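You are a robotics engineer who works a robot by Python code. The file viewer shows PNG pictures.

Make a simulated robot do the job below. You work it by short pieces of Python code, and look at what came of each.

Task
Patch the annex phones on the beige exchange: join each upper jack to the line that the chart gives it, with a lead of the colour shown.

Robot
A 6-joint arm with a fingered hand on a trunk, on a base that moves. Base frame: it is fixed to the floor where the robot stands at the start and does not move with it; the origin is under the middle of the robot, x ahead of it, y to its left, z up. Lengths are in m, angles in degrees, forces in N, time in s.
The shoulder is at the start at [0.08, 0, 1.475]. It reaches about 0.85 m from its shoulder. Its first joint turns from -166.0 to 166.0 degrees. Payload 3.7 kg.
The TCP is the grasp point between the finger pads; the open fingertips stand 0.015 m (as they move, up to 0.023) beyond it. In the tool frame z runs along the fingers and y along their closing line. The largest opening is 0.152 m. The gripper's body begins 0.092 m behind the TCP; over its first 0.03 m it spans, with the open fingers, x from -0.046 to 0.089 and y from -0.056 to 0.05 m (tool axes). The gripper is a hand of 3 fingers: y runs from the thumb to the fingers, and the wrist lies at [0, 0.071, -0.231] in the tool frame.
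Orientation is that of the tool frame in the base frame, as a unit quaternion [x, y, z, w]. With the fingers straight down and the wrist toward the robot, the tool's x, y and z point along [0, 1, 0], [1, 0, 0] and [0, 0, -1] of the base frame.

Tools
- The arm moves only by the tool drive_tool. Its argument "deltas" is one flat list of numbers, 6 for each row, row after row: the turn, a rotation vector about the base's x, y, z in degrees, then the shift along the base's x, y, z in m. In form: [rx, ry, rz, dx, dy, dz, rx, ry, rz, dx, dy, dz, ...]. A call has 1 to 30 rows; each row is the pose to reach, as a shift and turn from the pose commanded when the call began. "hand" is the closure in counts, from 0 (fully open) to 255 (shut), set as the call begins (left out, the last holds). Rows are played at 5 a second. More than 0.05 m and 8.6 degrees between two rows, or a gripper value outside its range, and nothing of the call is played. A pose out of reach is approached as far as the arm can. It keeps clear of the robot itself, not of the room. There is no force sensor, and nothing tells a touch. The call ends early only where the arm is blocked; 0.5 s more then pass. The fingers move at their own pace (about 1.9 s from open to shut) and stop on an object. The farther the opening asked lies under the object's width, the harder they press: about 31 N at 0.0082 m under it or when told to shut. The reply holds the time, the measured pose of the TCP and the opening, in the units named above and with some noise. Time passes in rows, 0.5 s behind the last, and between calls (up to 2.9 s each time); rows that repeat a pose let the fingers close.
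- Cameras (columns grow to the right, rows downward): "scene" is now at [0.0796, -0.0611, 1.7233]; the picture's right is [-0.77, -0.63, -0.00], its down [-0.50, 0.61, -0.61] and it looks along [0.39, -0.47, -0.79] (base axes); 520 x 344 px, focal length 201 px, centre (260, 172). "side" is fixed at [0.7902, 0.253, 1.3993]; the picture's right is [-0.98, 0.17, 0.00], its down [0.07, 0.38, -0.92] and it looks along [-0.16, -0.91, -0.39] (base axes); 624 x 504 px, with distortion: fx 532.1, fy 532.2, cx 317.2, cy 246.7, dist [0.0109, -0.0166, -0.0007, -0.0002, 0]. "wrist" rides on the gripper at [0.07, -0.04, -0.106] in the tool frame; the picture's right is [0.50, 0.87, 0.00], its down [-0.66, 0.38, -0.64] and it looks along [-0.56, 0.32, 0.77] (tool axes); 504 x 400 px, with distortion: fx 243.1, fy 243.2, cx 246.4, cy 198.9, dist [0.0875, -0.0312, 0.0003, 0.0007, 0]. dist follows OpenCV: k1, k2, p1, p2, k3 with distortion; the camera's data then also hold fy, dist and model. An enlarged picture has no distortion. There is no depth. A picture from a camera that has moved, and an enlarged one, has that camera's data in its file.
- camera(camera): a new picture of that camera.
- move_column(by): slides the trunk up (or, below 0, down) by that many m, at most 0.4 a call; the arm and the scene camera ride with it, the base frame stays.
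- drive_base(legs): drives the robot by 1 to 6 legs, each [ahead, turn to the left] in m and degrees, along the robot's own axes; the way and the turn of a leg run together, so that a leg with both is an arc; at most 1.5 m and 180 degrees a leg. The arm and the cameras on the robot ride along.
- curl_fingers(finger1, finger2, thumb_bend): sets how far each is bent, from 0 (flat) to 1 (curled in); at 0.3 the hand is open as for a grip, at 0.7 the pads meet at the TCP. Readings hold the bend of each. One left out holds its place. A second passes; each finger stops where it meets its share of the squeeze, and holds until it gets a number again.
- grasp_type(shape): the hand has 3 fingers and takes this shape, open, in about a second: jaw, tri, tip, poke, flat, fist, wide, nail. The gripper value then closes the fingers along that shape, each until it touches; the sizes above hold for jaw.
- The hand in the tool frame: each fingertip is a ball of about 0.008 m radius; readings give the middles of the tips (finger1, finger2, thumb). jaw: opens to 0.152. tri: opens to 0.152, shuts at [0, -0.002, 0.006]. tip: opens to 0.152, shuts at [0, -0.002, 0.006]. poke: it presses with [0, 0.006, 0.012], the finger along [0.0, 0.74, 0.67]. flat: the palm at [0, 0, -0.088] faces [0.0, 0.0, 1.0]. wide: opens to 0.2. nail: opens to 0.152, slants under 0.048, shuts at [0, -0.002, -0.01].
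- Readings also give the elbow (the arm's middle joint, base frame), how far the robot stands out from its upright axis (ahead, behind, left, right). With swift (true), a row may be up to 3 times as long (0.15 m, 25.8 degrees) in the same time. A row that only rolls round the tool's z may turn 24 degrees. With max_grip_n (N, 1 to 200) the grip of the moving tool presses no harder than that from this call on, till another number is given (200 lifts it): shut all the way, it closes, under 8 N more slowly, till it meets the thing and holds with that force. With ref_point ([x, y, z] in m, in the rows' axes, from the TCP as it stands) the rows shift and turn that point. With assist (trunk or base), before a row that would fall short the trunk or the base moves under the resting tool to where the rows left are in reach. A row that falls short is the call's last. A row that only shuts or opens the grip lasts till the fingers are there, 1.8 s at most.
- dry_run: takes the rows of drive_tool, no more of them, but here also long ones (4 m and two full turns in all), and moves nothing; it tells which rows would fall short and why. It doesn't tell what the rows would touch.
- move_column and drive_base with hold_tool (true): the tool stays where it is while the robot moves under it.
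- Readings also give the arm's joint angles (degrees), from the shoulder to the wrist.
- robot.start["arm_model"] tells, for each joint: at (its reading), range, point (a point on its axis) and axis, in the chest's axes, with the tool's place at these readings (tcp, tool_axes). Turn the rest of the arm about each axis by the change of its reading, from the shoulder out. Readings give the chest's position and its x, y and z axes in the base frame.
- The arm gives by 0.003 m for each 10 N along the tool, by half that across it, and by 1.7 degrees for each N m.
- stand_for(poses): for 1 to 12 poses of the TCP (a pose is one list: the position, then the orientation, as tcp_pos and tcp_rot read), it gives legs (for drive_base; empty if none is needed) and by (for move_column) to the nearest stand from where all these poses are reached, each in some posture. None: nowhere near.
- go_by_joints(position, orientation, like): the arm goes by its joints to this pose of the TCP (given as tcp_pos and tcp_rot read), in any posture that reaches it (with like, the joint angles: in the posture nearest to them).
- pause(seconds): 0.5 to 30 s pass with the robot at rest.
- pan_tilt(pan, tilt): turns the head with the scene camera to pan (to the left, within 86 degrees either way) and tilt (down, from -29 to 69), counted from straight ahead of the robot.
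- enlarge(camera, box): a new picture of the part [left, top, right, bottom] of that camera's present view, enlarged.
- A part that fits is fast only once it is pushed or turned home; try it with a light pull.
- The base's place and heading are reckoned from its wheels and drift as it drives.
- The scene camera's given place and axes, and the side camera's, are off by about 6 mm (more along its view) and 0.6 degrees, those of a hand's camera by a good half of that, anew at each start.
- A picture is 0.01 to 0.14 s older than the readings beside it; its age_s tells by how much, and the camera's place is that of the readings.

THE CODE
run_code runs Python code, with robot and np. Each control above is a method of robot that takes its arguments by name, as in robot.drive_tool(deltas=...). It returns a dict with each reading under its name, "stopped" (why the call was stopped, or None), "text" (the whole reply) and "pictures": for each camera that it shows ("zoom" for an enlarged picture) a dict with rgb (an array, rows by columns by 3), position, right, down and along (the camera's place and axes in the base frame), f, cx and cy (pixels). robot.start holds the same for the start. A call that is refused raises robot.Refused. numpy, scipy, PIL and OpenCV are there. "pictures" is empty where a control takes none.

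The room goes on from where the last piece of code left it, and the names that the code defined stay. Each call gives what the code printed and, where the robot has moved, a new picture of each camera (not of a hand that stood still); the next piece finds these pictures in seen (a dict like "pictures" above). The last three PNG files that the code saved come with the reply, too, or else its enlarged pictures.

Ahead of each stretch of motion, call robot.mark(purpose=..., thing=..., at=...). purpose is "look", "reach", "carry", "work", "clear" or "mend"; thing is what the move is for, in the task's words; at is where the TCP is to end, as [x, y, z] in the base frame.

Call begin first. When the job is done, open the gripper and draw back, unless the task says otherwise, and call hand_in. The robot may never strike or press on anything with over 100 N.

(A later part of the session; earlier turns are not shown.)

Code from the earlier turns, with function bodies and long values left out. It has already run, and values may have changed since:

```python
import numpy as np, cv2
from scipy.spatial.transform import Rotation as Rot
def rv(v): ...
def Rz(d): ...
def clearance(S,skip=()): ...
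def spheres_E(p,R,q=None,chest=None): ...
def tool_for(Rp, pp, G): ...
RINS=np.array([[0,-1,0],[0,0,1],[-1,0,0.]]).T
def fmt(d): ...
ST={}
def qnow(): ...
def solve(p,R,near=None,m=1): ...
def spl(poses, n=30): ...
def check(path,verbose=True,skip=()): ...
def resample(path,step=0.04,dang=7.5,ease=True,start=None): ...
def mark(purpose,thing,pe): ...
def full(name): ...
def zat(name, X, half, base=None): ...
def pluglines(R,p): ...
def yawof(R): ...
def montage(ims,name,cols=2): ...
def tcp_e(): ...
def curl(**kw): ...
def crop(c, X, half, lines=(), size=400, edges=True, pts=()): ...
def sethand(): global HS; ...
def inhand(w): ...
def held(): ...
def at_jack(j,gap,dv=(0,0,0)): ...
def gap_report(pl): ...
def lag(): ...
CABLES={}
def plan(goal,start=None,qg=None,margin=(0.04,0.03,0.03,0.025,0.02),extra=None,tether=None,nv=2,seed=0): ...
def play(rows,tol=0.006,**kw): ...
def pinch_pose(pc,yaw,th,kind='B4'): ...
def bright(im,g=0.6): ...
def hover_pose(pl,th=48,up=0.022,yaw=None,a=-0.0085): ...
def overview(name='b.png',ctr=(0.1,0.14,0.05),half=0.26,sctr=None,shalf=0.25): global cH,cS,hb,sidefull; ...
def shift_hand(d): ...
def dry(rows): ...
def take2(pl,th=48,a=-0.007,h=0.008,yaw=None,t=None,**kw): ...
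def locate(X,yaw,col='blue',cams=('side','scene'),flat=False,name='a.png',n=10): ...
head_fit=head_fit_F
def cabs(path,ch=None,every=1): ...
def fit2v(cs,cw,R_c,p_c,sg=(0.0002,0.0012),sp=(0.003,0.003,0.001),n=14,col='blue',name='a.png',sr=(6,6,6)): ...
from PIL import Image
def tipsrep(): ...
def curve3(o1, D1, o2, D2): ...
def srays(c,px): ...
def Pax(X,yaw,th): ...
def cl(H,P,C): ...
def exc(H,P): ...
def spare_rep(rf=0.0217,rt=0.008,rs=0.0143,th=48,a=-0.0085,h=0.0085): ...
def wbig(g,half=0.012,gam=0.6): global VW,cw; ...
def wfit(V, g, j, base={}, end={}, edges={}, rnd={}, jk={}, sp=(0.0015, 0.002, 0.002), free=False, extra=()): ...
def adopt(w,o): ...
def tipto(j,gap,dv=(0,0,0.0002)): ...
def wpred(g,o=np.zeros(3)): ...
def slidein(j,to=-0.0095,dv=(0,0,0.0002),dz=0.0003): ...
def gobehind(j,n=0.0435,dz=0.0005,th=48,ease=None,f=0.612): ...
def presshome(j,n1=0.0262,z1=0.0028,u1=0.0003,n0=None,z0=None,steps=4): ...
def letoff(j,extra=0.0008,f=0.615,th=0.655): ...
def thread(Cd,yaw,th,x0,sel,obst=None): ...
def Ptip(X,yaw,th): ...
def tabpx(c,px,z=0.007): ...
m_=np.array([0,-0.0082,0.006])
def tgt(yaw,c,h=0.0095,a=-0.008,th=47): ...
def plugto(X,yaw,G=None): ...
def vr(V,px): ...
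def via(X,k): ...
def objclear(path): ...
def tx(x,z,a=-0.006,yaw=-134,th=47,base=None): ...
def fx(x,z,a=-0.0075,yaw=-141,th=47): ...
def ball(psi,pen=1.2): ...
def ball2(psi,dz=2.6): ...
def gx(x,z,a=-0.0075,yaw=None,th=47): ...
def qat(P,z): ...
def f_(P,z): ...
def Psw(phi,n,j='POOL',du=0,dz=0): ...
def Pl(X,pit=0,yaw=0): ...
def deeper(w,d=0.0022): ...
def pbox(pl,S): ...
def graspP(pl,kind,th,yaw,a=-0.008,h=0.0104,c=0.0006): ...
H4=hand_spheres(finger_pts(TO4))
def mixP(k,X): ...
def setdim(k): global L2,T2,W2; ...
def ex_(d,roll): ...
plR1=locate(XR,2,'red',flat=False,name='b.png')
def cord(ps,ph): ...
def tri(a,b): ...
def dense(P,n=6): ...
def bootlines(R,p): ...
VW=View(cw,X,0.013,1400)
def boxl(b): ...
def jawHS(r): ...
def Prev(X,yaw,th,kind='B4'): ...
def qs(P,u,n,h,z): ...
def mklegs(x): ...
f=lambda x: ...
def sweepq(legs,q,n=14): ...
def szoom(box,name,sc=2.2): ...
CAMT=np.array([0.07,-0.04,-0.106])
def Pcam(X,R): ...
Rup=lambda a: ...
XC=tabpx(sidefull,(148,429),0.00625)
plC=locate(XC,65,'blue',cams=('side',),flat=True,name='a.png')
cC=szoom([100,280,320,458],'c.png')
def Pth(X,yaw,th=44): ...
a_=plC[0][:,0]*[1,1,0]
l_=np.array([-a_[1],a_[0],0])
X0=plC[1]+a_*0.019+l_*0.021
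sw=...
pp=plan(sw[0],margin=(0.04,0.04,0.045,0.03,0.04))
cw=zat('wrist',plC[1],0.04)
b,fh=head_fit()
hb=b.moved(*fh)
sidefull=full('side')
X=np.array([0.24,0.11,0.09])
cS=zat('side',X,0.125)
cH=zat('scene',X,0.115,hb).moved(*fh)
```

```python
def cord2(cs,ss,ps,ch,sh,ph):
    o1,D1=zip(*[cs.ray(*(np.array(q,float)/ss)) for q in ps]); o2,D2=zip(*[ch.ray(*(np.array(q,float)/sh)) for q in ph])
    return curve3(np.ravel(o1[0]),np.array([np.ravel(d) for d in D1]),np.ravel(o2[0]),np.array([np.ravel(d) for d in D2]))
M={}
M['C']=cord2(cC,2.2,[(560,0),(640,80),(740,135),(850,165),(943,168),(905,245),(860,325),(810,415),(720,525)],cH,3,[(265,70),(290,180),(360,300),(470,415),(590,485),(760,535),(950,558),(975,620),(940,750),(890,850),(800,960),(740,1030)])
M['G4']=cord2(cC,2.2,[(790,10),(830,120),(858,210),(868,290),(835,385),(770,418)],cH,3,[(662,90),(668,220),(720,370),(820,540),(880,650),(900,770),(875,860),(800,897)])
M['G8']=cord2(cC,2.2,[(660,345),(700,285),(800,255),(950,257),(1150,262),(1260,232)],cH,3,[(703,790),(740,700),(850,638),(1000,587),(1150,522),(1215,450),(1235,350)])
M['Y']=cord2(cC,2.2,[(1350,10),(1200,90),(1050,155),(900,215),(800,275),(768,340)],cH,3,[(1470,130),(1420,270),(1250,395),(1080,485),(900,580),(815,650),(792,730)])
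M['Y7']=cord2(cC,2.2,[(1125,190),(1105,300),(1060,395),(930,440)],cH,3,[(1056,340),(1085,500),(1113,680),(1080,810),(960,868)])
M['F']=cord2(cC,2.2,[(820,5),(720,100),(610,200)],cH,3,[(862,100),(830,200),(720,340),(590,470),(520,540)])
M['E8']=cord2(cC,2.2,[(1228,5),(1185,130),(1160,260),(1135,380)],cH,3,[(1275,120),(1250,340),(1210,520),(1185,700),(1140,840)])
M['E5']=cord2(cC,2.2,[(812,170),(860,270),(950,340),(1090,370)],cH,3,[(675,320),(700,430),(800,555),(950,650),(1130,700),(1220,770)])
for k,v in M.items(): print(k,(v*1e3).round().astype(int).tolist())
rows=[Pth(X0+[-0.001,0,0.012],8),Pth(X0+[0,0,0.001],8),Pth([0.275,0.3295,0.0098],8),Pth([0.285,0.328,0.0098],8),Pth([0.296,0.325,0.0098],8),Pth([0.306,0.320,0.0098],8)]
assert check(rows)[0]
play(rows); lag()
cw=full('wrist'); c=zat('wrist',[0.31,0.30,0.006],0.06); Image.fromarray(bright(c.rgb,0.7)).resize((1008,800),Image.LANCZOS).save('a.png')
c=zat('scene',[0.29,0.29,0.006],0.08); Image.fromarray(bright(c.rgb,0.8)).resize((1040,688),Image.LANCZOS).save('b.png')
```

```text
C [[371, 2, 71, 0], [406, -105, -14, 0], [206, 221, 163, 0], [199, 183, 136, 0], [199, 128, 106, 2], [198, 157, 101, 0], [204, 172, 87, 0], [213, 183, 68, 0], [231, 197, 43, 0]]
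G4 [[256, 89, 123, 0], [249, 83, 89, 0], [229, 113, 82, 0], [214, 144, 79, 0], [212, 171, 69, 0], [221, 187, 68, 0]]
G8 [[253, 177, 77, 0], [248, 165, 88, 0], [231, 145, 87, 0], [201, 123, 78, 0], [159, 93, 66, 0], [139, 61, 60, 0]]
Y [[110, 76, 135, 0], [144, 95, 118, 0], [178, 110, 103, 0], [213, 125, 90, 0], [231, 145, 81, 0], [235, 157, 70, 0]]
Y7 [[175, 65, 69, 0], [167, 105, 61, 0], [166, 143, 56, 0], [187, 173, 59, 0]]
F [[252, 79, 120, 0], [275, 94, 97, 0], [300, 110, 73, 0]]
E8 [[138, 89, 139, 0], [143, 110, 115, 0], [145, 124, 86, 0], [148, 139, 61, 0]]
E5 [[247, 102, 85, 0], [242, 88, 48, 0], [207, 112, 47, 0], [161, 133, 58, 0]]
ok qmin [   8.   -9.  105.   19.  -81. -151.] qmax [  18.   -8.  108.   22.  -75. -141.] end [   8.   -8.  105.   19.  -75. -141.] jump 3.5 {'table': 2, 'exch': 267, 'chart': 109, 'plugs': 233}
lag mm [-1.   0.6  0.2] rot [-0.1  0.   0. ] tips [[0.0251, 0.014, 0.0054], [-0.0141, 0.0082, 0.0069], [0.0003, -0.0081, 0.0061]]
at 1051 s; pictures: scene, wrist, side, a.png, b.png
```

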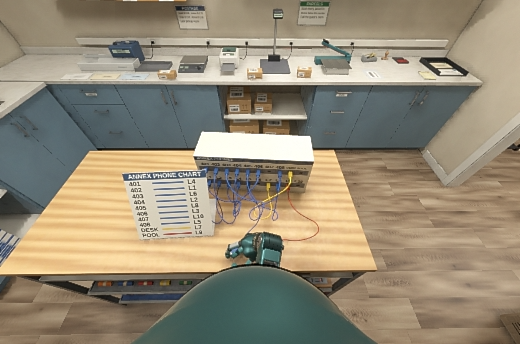

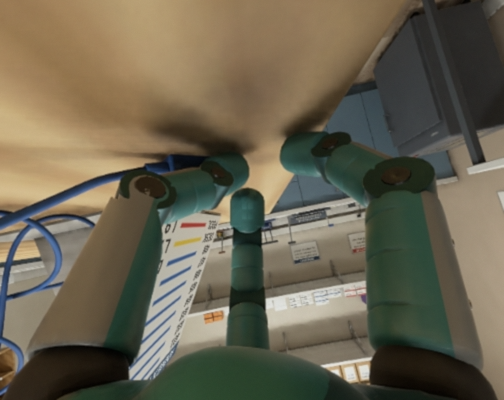

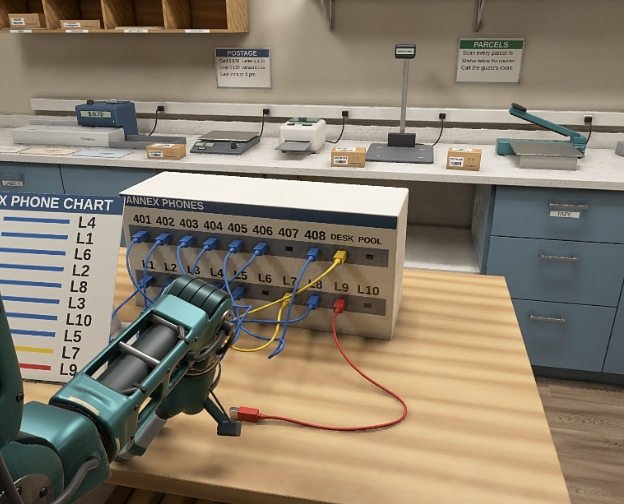

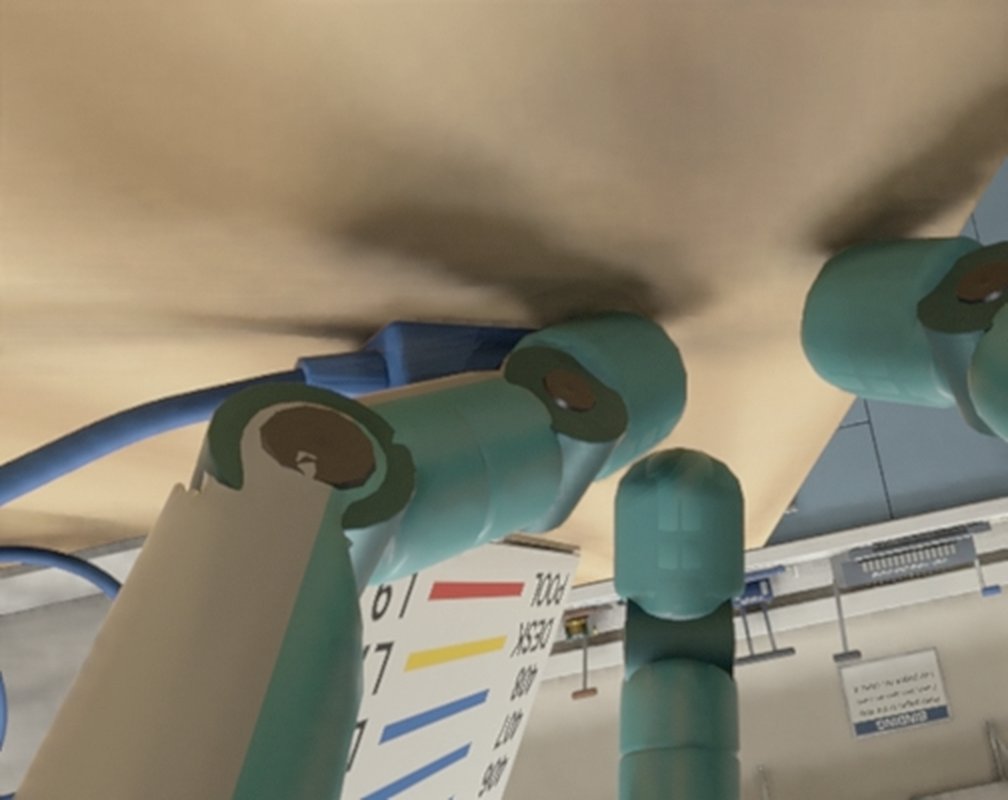

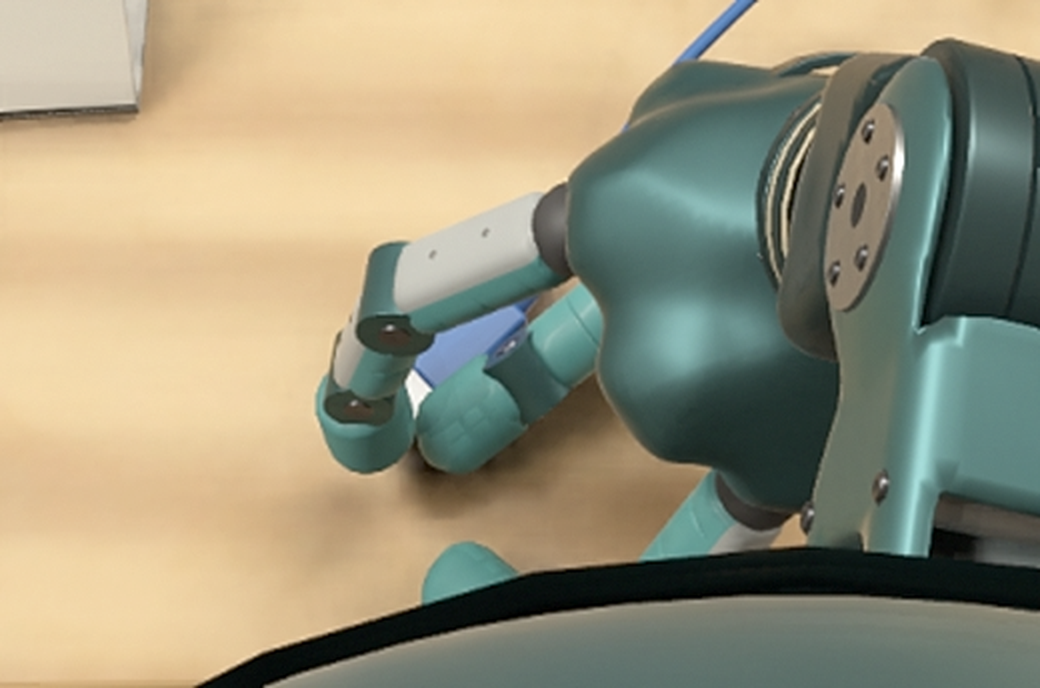

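```python
rows=[Pth([0.313,0.312,0.0098],2),Pth([0.319,0.302,0.0098],-4),Pth([0.323,0.291,0.0098],-10),Pth([0.323,0.293,0.018],-9),Pth([0.316,0.283,0.030],-3,46),Pth([0.300,0.268,0.034],4,48)]
assert check(rows)[0]; print([pbox(plR1,spheres_E(*P)) for P in rows],cabs(rows))
play(rows); lag()
c=zat('wrist',[0.305,0.285,0.006],0.05); Image.fromarray(bright(c.rgb,0.7)).resize((1008,800),Image.LANCZOS).save('a.png'); cWW=c
c=zat('scene',[0.29,0.27,0.006],0.08,hb).moved(hb.R,hb.t); Image.fromarray(bright(c.rgb,0.8)).resize((1040,688),Image.LANCZOS).save('b.png')
```

```text
ok qmin [   1.  -10.  100.    8.  -78. -139.] qmax [  11.   -0.  108.   22.  -69. -116.] end [  11.   -0.  100.   22.  -78. -139.] jump 11.5 {'table': 2, 'exch': 221, 'chart': 74, 'plugs': 188}
[(np.float64(61.2), 45), (np.float64(64.3), 29), (np.float64(64.9), 29), (np.float64(69.6), 30), (np.float64(54.2), 45), (np.float64(32.9), 45)] {'F': 90, 'G': 43, 'Y': 85, 'E': 76, 'B': 88, 'C': -1}
lag mm [-0.5 -0.2  1.5] rot [-0.2  0.   0.2] tips [[0.0251, 0.014, 0.0054], [-0.0141, 0.0082, 0.0069], [0.0003, -0.0081, 0.0061]]
at 1053 s; pictures: scene, wrist, side, a.png, b.png
```

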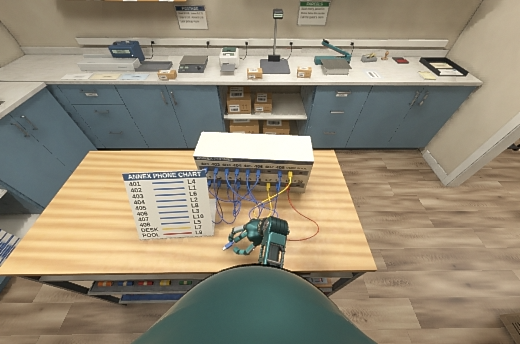

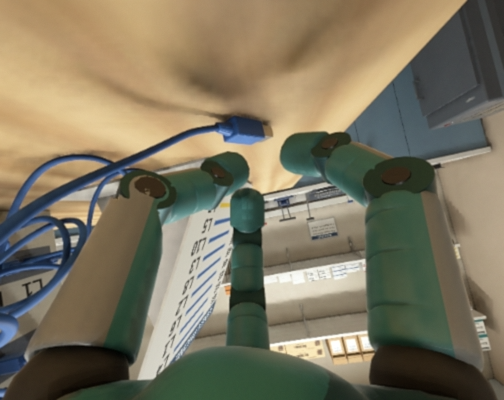

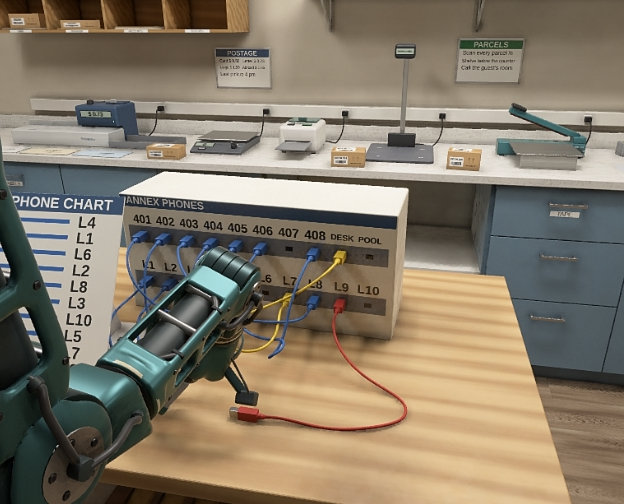

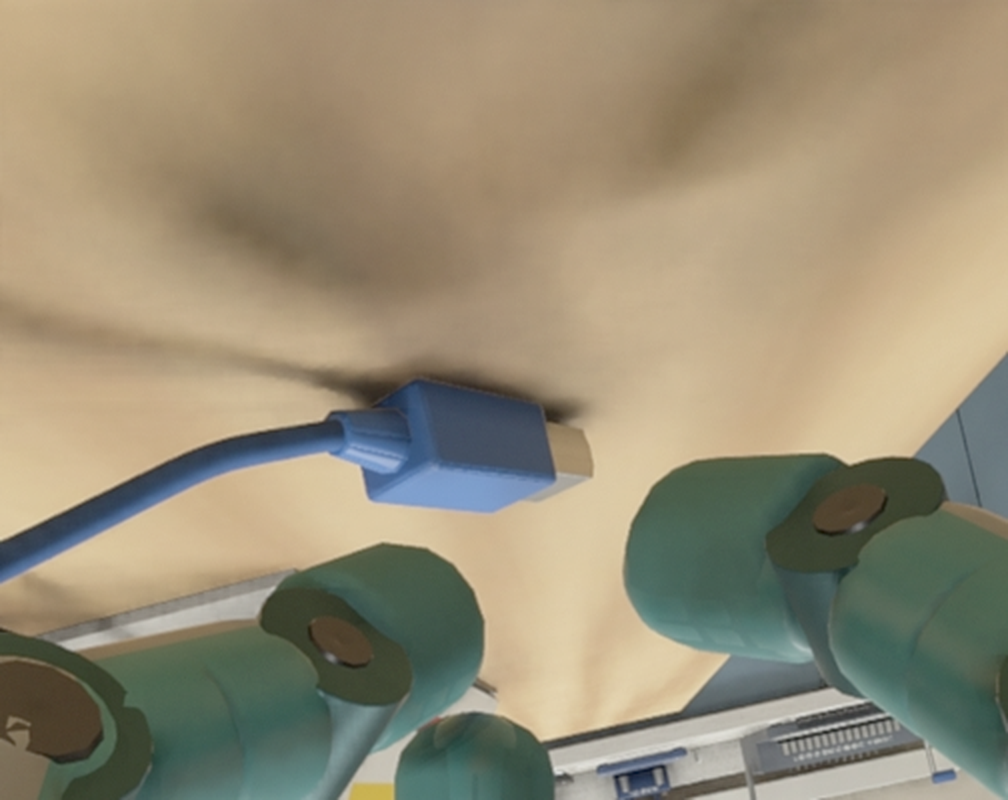

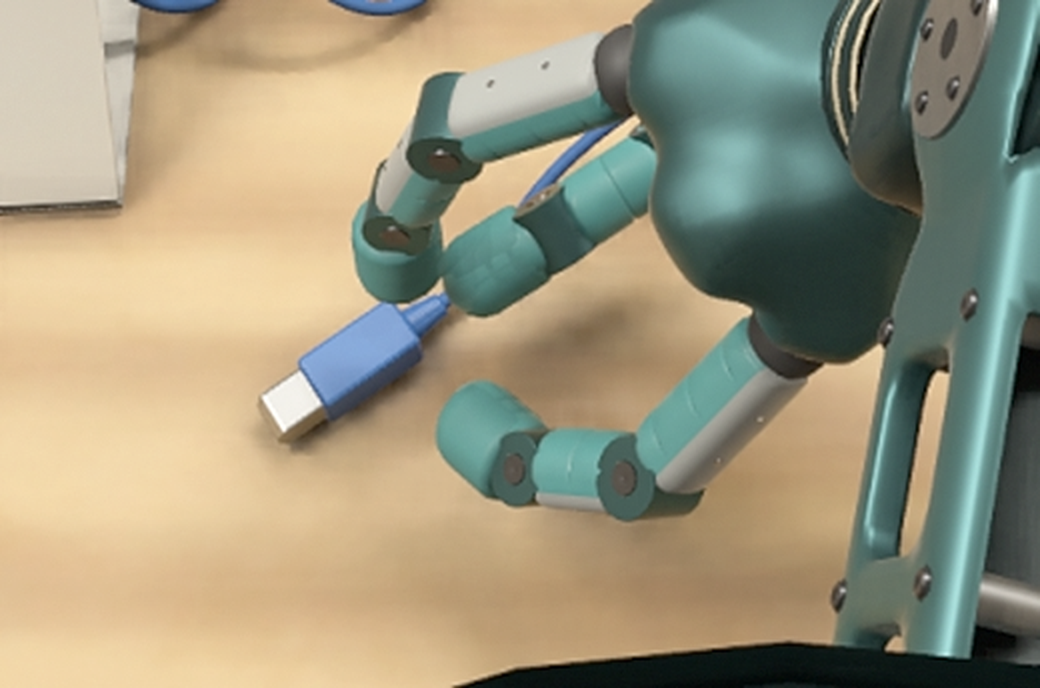

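```python
for k in('C','G','Y','F','E'): CABLES.pop(k,None)
CABLES['G']=dense([(0.271,0.04,0.152),(0.268,0.07,0.135),(0.256,0.089,0.118),(0.232,0.115,0.095),(0.214,0.144,0.081),(0.212,0.171,0.069),(0.225,0.187,0.068),(0.253,0.177,0.077),(0.248,0.165,0.088),(0.231,0.145,0.087),(0.201,0.123,0.078),(0.159,0.093,0.066),(0.139,0.061,0.06),(0.133,0.04,0.0625)])
CABLES['Y']=dense([(0.0876,0.04,0.152),(0.11,0.076,0.135),(0.144,0.095,0.118),(0.178,0.11,0.103),(0.213,0.125,0.09),(0.231,0.145,0.081),(0.235,0.157,0.07),(0.215,0.175,0.06),(0.187,0.173,0.059),(0.166,0.143,0.056),(0.167,0.105,0.061),(0.175,0.065,0.066),(0.179,0.04,0.0625)])
CABLES['F']=dense([(0.225,0.04,0.152),(0.232,0.06,0.142),(0.252,0.079,0.12),(0.275,0.094,0.097),(0.30,0.11,0.073),(0.32,0.15,0.04)])
CABLES['E']=dense([(0.133,0.04,0.152),(0.136,0.07,0.147),(0.14,0.095,0.132),(0.143,0.11,0.115),(0.145,0.124,0.086),(0.148,0.139,0.061),(0.15,0.175,0.04),(0.135,0.165,0.05),(0.161,0.133,0.055),(0.207,0.112,0.047),(0.242,0.088,0.048),(0.268,0.055,0.06),(0.271,0.04,0.0625)])
X=tabpx(c,(360/2,362/2),0.008); print(X)
csn=zat('scene',X,0.03,hb).moved(hb.R,hb.t); cw=zat('wrist',X,0.035)
pl,off=fit2v(csn,cw,Rz(38)@rv([np.pi/2,0,0]),np.r_[X[:2],0.00625],sg=(0.0012,0.0012),sp=(0.004,0.0004,0.004),sr=(3,10,3))
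for y in(20,26,32):
    Pg=graspP(pl,'B4',48,y); print(y,solve(*Pg),pbox(plR1,spheres_E(*Pg)),cabs([Pg]),fmt(clearance(spheres_E(*Pg))),(Pg[0]+Pg[1]@CAMT).round(3))
```

```text
[0.3288 0.278  0.008 ]
score 116.7 [0.3296 0.2772 0.0061] yaw 40.3 tilt [90.1 -0.1  0.1] off [[0.8, 0.7, -0.1], [-0.9, -0.6, 2.6]]
tips (a,t,z) [[-12.8, 41.3, 36.2], [-16.3, 5.1, 52.1], [-29.5, 12.6, 36.5]]
20 [   5.0698    7.6627   84.9124   26.0113  -75.864  -150.6481] (np.float64(8.6), 45) {'B': 45, 'G': 9, 'Y': 29, 'F': 61, 'E': 58} {'table': 2, 'exch': 186, 'chart': 56, 'plugs': 152} [0.202 0.234 0.032]
26 [   4.7463   10.3871   81.2728   27.5182  -77.6015 -156.2758] (np.float64(17.6), 45) {'B': 39, 'G': 2, 'Y': 24, 'F': 55, 'E': 51} {'table': 2, 'exch': 177, 'chart': 58, 'plugs': 143} [0.205 0.22  0.032]
32 [   4.2045   13.1319   77.4397   28.7224  -79.2138 -161.7131] (np.float64(29.5), 45) {'B': 34, 'G': -4, 'Y': 21, 'F': 48, 'E': 48} {'table': 2, 'exch': 168, 'chart': 59, 'plugs': 134} [0.21  0.207 0.032]
at 1053 s; pictures: a.png
```

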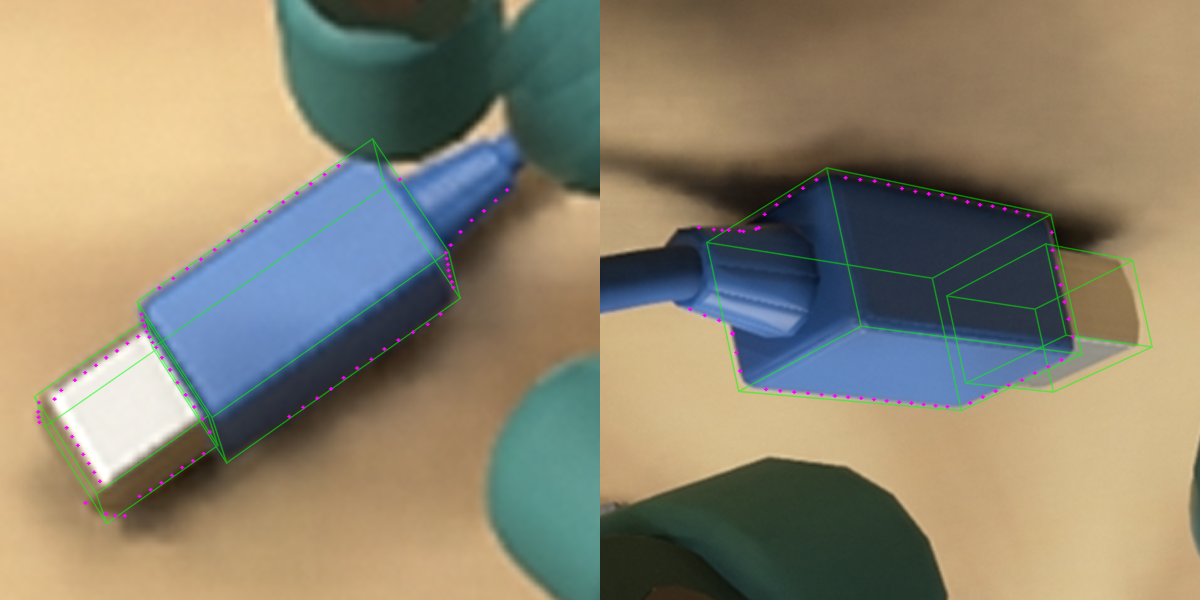

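```python
shift_hand(off)
p,R=tcp_e(); Ph=hover_pose(pl,th=48,up=0.027,yaw=30); v=Rot.from_matrix(Ph[1]@R.T).as_rotvec()
path=spl([(0.5*(p+Ph[0])+[0,0,0.008],rv(v*0.5)@R),Ph],n=8); assert check(path)[0]
mark('reach','blue lead 403-L6: loose plug',pl[1])
play(resample(path,0.02,6)); lag()
csn=zat('scene',pl[1],0.03,hb).moved(hb.R,hb.t); cw=zat('wrist',pl[1],0.035)
pl,off=fit2v(csn,cw,pl[0],np.r_[pl[1][:2],0.00625],sg=(0.0008,0.0012),sp=(0.003,0.0004,0.003),sr=(3,6,3))
```

```text
ok qmin [   5.    1.   83.   23.  -83. -158.] qmax [  11.   13.   99.   28.  -79. -140.] end [   5.   13.   83.   28.  -83. -158.] jump 1.6 {'table': 25, 'exch': 164, 'chart': 69, 'plugs': 128}
lag mm [-1.4  0.4 -2.4] rot [-0.1 -0.1  0. ] tips [[0.0251, 0.014, 0.0054], [-0.0141, 0.0082, 0.0069], [0.0003, -0.0081, 0.0061]]
score 92.3 [0.3292 0.277  0.0062] yaw 40.1 tilt [90.8 -0.1  0.1] off [[0.5, 0.3, 0.1], [-1.0, -0.9, -0.3]]
tips (a,t,z) [[-13.6, 19.0, 32.2], [-0.8, -15.0, 48.1], [-15.9, -14.1, 32.5]]
at 1054 s; pictures: scene, wrist, side, a.png
```

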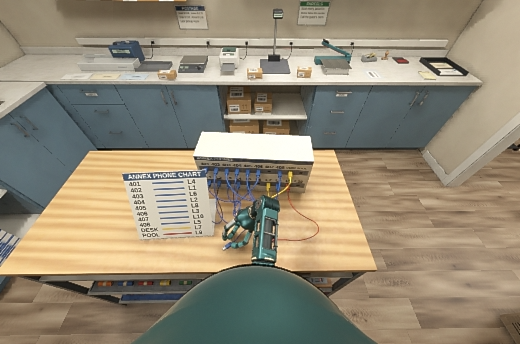

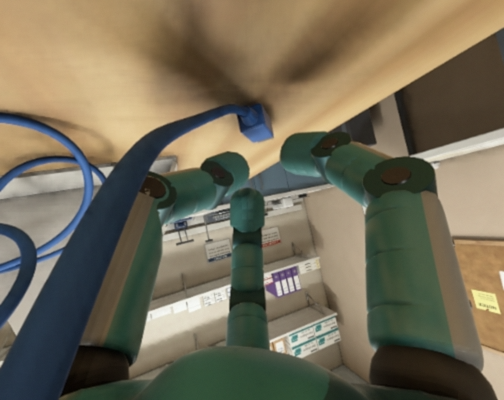

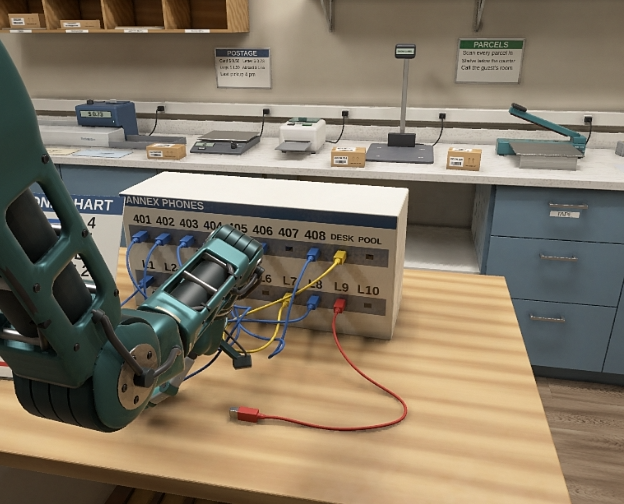

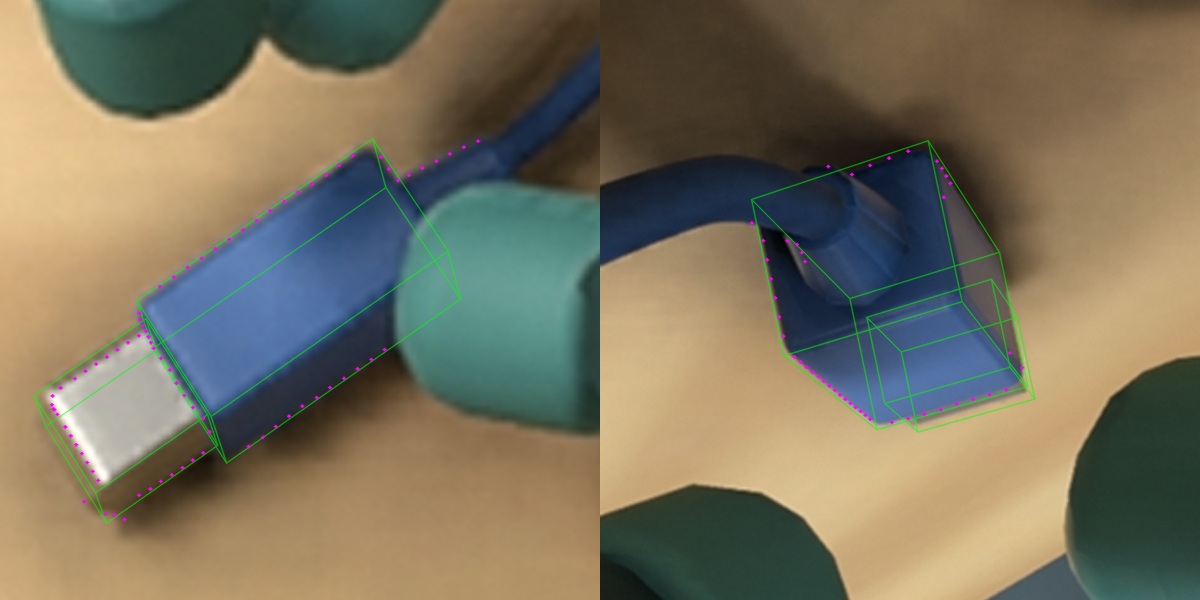

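```python
shift_hand(off); ST['what']='blue lead 403-L6'
take2(pl,th=48,a=-0.0085,h=0.0098,yaw=33.0); gap_report(held()); print(qnow())
g=held(); wbig(g)
c=zat('side',[0.23,0.19,0.06],0.1); Image.fromarray(bright(c.rgb,0.7)).resize((1248,1008),Image.LANCZOS).save('b.png')
```

```text
ok qmin [   4.   13.   76.   29.  -83. -163.] qmax [   4.   14.   81.   29.  -79. -160.] end [   4.   13.   76.   29.  -79. -163.] jump 2.2 {'table': 2, 'exch': 160, 'chart': 58, 'plugs': 124}
lag mm [ 1.2 -0.3  0.1] rot [-0.2 -0.1  0.1] tips [[0.0251, 0.014, 0.0054], [-0.0141, 0.0082, 0.0069], [0.0003, -0.0081, 0.0061]]
balls (a,t,height) mm  left [-7.9 18.5  9.4] right [ -8.5 -14.8   9.6] tucked [  6.6 -14.8  25.3]
bend [0.63, 0.66, 0.7] [[0.018, 0.01, 0.0084], [-0.0141, 0.0082, 0.0069], [0.0, -0.009, 0.0067]] tips apart 26.2
balls (a,t,height) mm  left [-4.8 13.   8.8] right [ -8.4 -13.    8.9] tucked [  6.6 -12.2  25.3]
[   4.    13.1   76.8   29.   -79.  -162.9]
at 1057 s; pictures: scene, wrist, side, a.png, b.png
```

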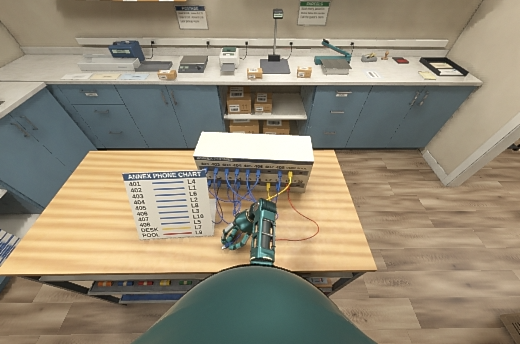

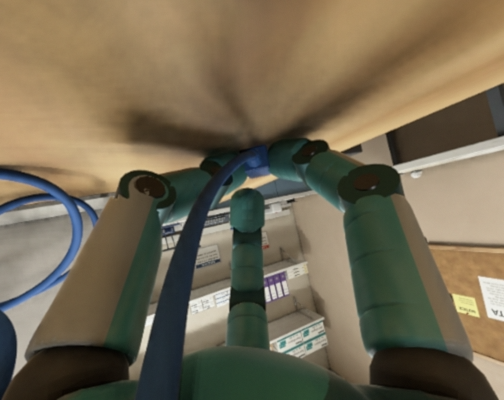

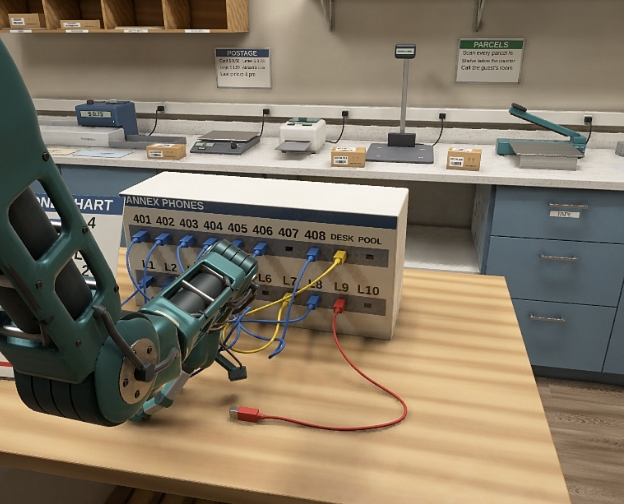

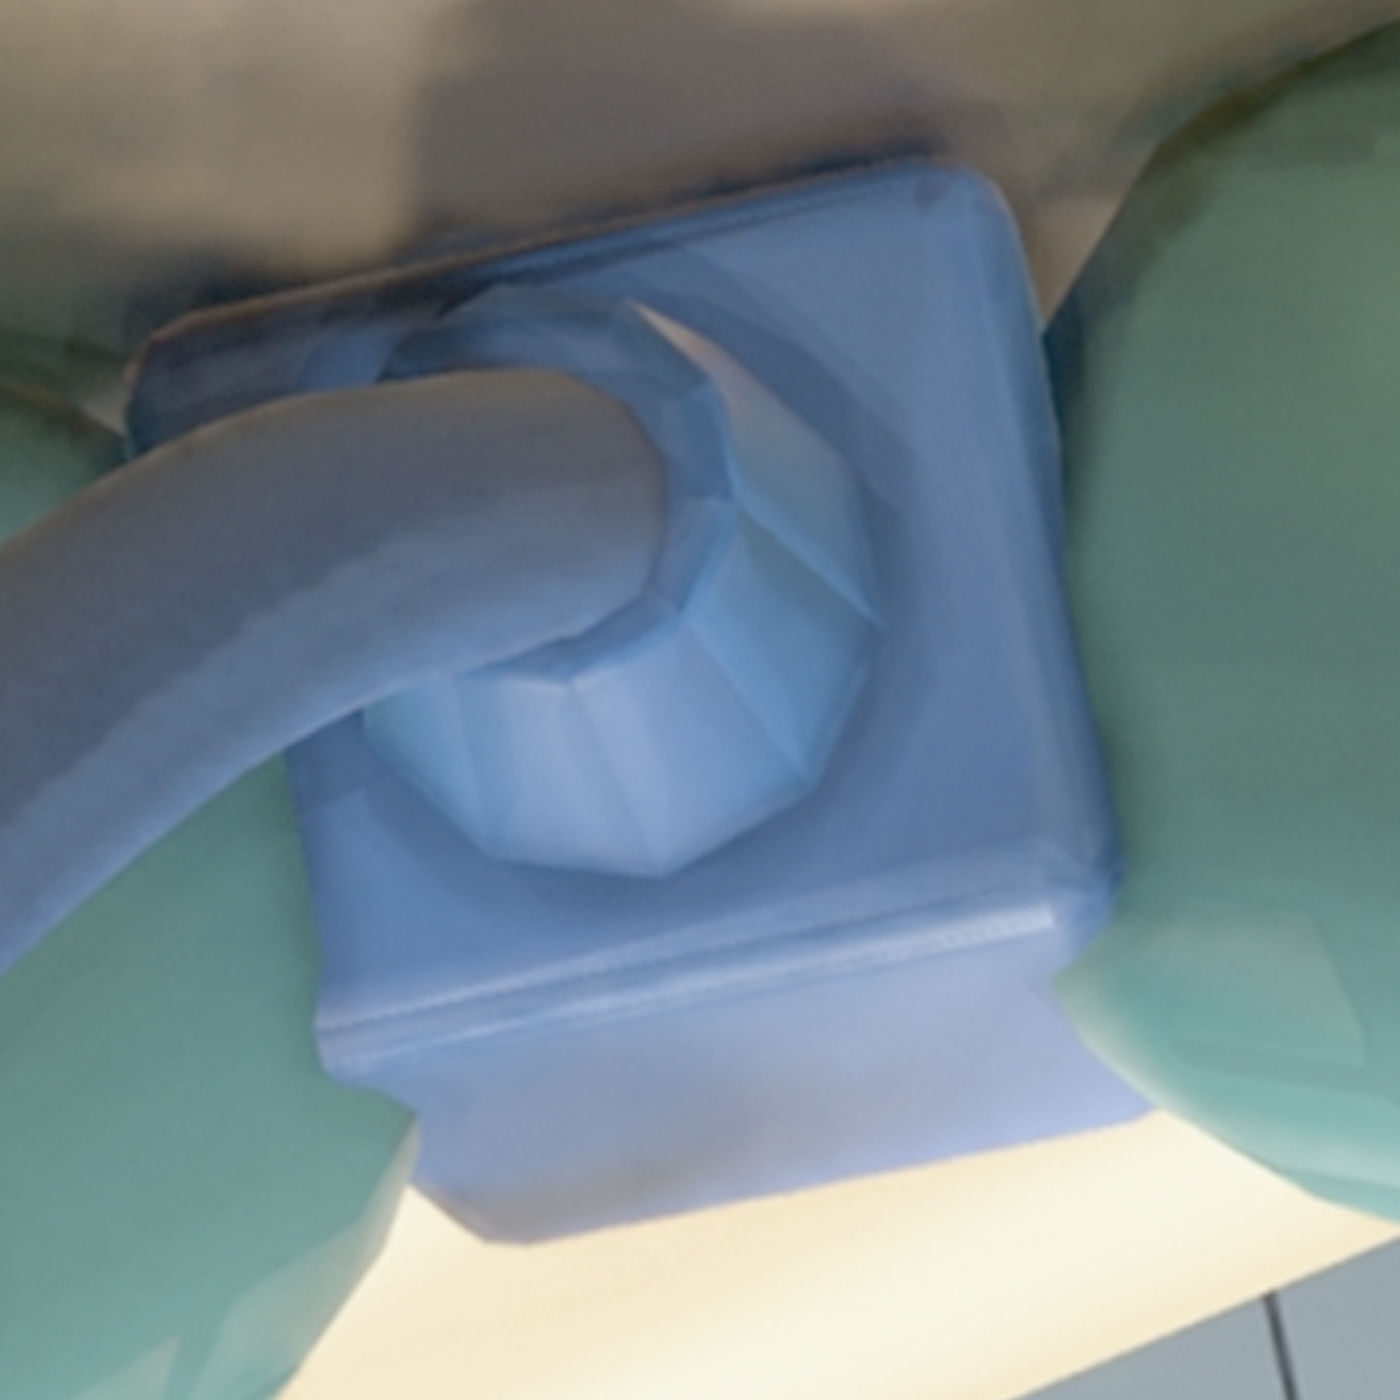

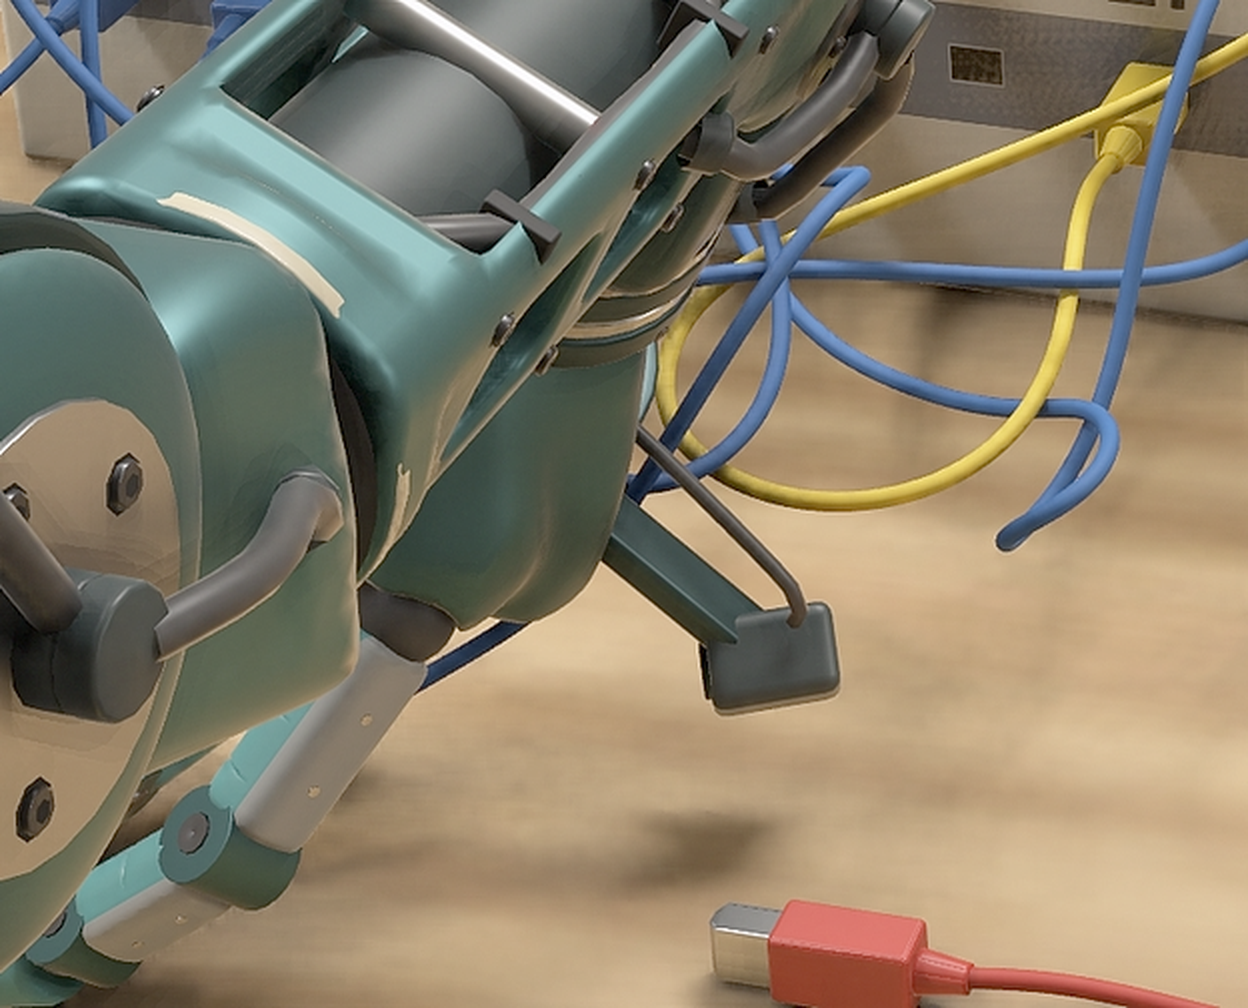

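```python
ST['RI']=RINS
w,o=wfit(VW,g,'L6',base={0:(662,878),1:(492,857),2:(365,740),-1:(808,787),-2:(882,628),-3:(850,468)},
 end={0:(568,692),1:(457,675),-1:(683,620),-2:(735,507),-3:(715,388),-4:(630,302)},
 edges={'--0':[(250,303),(600,228),(880,163)],'++0':[(560,1238),(1120,1122)],'-0-':[(1025,250),(1045,340)]})
print(yawof(w[0]),Rot.from_matrix(Rz(yawof(w[0])).T@w[0]).as_rotvec(degrees=True),w[1])
inhand(w)
def Pw(X,yaw,pit=0,roll=0): return tool_for(Rz(yaw)@rv([0,np.radians(pit),0])@rv([np.radians(90+roll),0,0]),np.array(X,float),ST['G'])
keys=[Pw((0.323,0.279,0.026),24),Pw((0.303,0.272,0.065),-8),Pw((0.272,0.24,0.112),-45),Pw((0.237,0.19,0.148),-78),Pw((0.214,0.14,0.152),-90)]
dn=[Pw((0.210,0.10,0.13),-90),Pw((0.212,0.07,0.098),-90),Pw((0.221,0.048,0.072),-90),at_jack('L6',0.008)]
path=spl(keys,n=8); check(path); print(cabs(path,every=2))
for P in keys+dn: print(solve(*P,m=-3).round(),fmt(clearance(spheres_E(*P))),cabs([P]),(P[0]+P[1]@CAMT).round(3))
S=spheres_E(*at_jack('L6',-0.007)); print(fmt(clearance(S))); print({i:(S[i]*1e3).round().astype(int).tolist() for i in(0,4,8,11,14,18,22,25,28,32,36,39,42,43,44,45,46)})
```

```text
res [0.5, -0.1, 1.0, 0.3, 2.3, 0.8, 1.4, 1.5, 1.4, 2.2, 1.8, 0.7, 1.0, -1.6, -1.5, -0.9, -0.1, 0.6, 0.3, 0.4, -0.1, -0.3, -1.1, 0.2, -1.6, -1.6, -0.2, -1.1, 0.8, -1.7, -2.7]
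cam off [ 0.02  0.05 -0.01] boot [4.32 2.92 9.72] sd [0.2 0.2 0.1 0.5 0.3 0.4]
   tip-jack [126.98 289.09 -55.97] angles [  1.  124.7  -2.6]
   pinch in plug [[-5.0, 1.6, -13.0], [-6.2, 2.7, 13.2]]
34.74155652429556 [92.2855  0.1909 -0.1987] [0.3303 0.2741 0.0066]
ok qmin [  -9.  -11.   81.  -32. -108. -161.] qmax [ 11.  11. 130.  29. -77. -38.] end [  -8.    7.  117.  -32. -108.  -38.] jump 4.0 {'table': 7, 'exch': 123, 'chart': 65, 'plugs': 89}
{'B': 41, 'G': 3, 'Y': 24, 'F': 53, 'E': 46}
[   8.    6.   90.   28.  -79. -154.] {'table': 20, 'exch': 190, 'chart': 75, 'plugs': 158} {'B': 60, 'G': 17, 'Y': 37, 'F': 65, 'E': 52} [0.192 0.234 0.05 ]
[  11.   -6.  112.   16.  -77. -123.] {'table': 59, 'exch': 229, 'chart': 102, 'plugs': 195} {'B': 104, 'G': 46, 'Y': 62, 'F': 105, 'E': 107} [0.168 0.303 0.089]
[  3. -11. 127.  -8. -84. -81.] {'table': 106, 'exch': 216, 'chart': 135, 'plugs': 180} {'B': 122, 'G': 61, 'Y': 80, 'F': 120, 'E': 117} [0.182 0.346 0.136]
[  -9.   -2.  127.  -29. -104.  -47.] {'table': 142, 'exch': 171, 'chart': 149, 'plugs': 136} {'B': 119, 'G': 62, 'Y': 77, 'F': 105, 'E': 112} [0.22  0.328 0.172]
[  -8.    7.  117.  -32. -108.  -38.] {'table': 146, 'exch': 123, 'chart': 148, 'plugs': 89} {'B': 104, 'G': 57, 'Y': 57, 'F': 70, 'E': 71} [0.226 0.278 0.176]
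[  -6.   12.  105.  -31. -102.  -36.] {'table': 124, 'exch': 83, 'chart': 146, 'plugs': 50} {'B': 81, 'G': 25, 'Y': 26, 'F': 31, 'E': 40} [0.222 0.238 0.154]
[ -6.  15.  93. -30. -94. -32.] {'table': 92, 'exch': 53, 'chart': 148, 'plugs': 25} {'B': 58, 'G': -3, 'Y': -3, 'F': 11, 'E': 21} [0.224 0.208 0.122]
[ -6.  18.  82. -30. -88. -27.] {'table': 66, 'exch': 31, 'chart': 139, 'plugs': 11} {'B': 41, 'G': 1, 'Y': -8, 'F': -3, 'E': 19} [0.233 0.186 0.096]
[ -7.  21.  76. -30. -85. -25.] {'table': 56, 'exch': 18, 'chart': 130, 'plugs': 2} {'B': 40, 'G': -3, 'Y': -5, 'F': -5, 'E': 10} [0.237 0.173 0.086]
{'table': 56, 'exch': 3, 'chart': 128, 'plugs': -2}
{0: [252, 99, 125, 12], 4: [266, 67, 92, 12], 8: [251, 41, 74, 10], 11: [238, 24, 64, 8], 14: [210, 69, 159, 12], 18: [207, 26, 137, 12], 22: [211, 14, 103, 10], 25: [215, 11, 82, 8], 28: [192, 109, 114, 12], 32: [186, 77, 78, 12], 36: [201, 45, 69, 10], 39: [212, 26, 65, 8], 42: [218, 115, 153, 30], 43: [226, 137, 184, 38], 44: [247, 150, 221, 40], 45: [237, 161, 89, 18], 46: [230, 149, 107, 10]}
at 1057 s; pictures: none, as the robot has not moved
```

```python
print(dry(keys))
mark('carry','blue lead 403-L6 back to jack L6',at_jack('L6',0.008)[0])
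play(resample(path,0.03,7)); lag(); tipsrep()
def sidelook(X=(0.23,0.15,0.11),half=0.12,name='b.png'):
    global cSL
    cSL=zat('side',X,half); Image.fromarray(bright(cSL.rgb,0.7)).resize((1248,1008),Image.LANCZOS).save(name)
def wristlook(name='a.png'):
    c=full('wrist'); Image.fromarray(bright(c.rgb,0.7)).resize((1260,1000),Image.LANCZOS).save(name)
sidelook((0.22,0.17,0.11),0.14); wristlook()
```

```text
every row is in reach
fingertips at the last pose, as now bent (base frame): [[0.767, -0.396, 1.055], [0.74, -0.397, 1.072], [0.744, -0.383, 1.056]]
lag mm [2.1 1.4 1.3] rot [0.1 0.2 0.1] tips [[0.018, 0.01, 0.0084], [-0.0141, 0.0082, 0.0069], [0.0, -0.009, 0.0067]]
[0.63, 0.66, 0.7] [[18.0, 10.0, 8.4], [-14.1, 8.2, 6.9], [0.0, -9.0, 6.7]] apart 26.2
at 1061 s; pictures: scene, wrist, side, b.png, a.png
```

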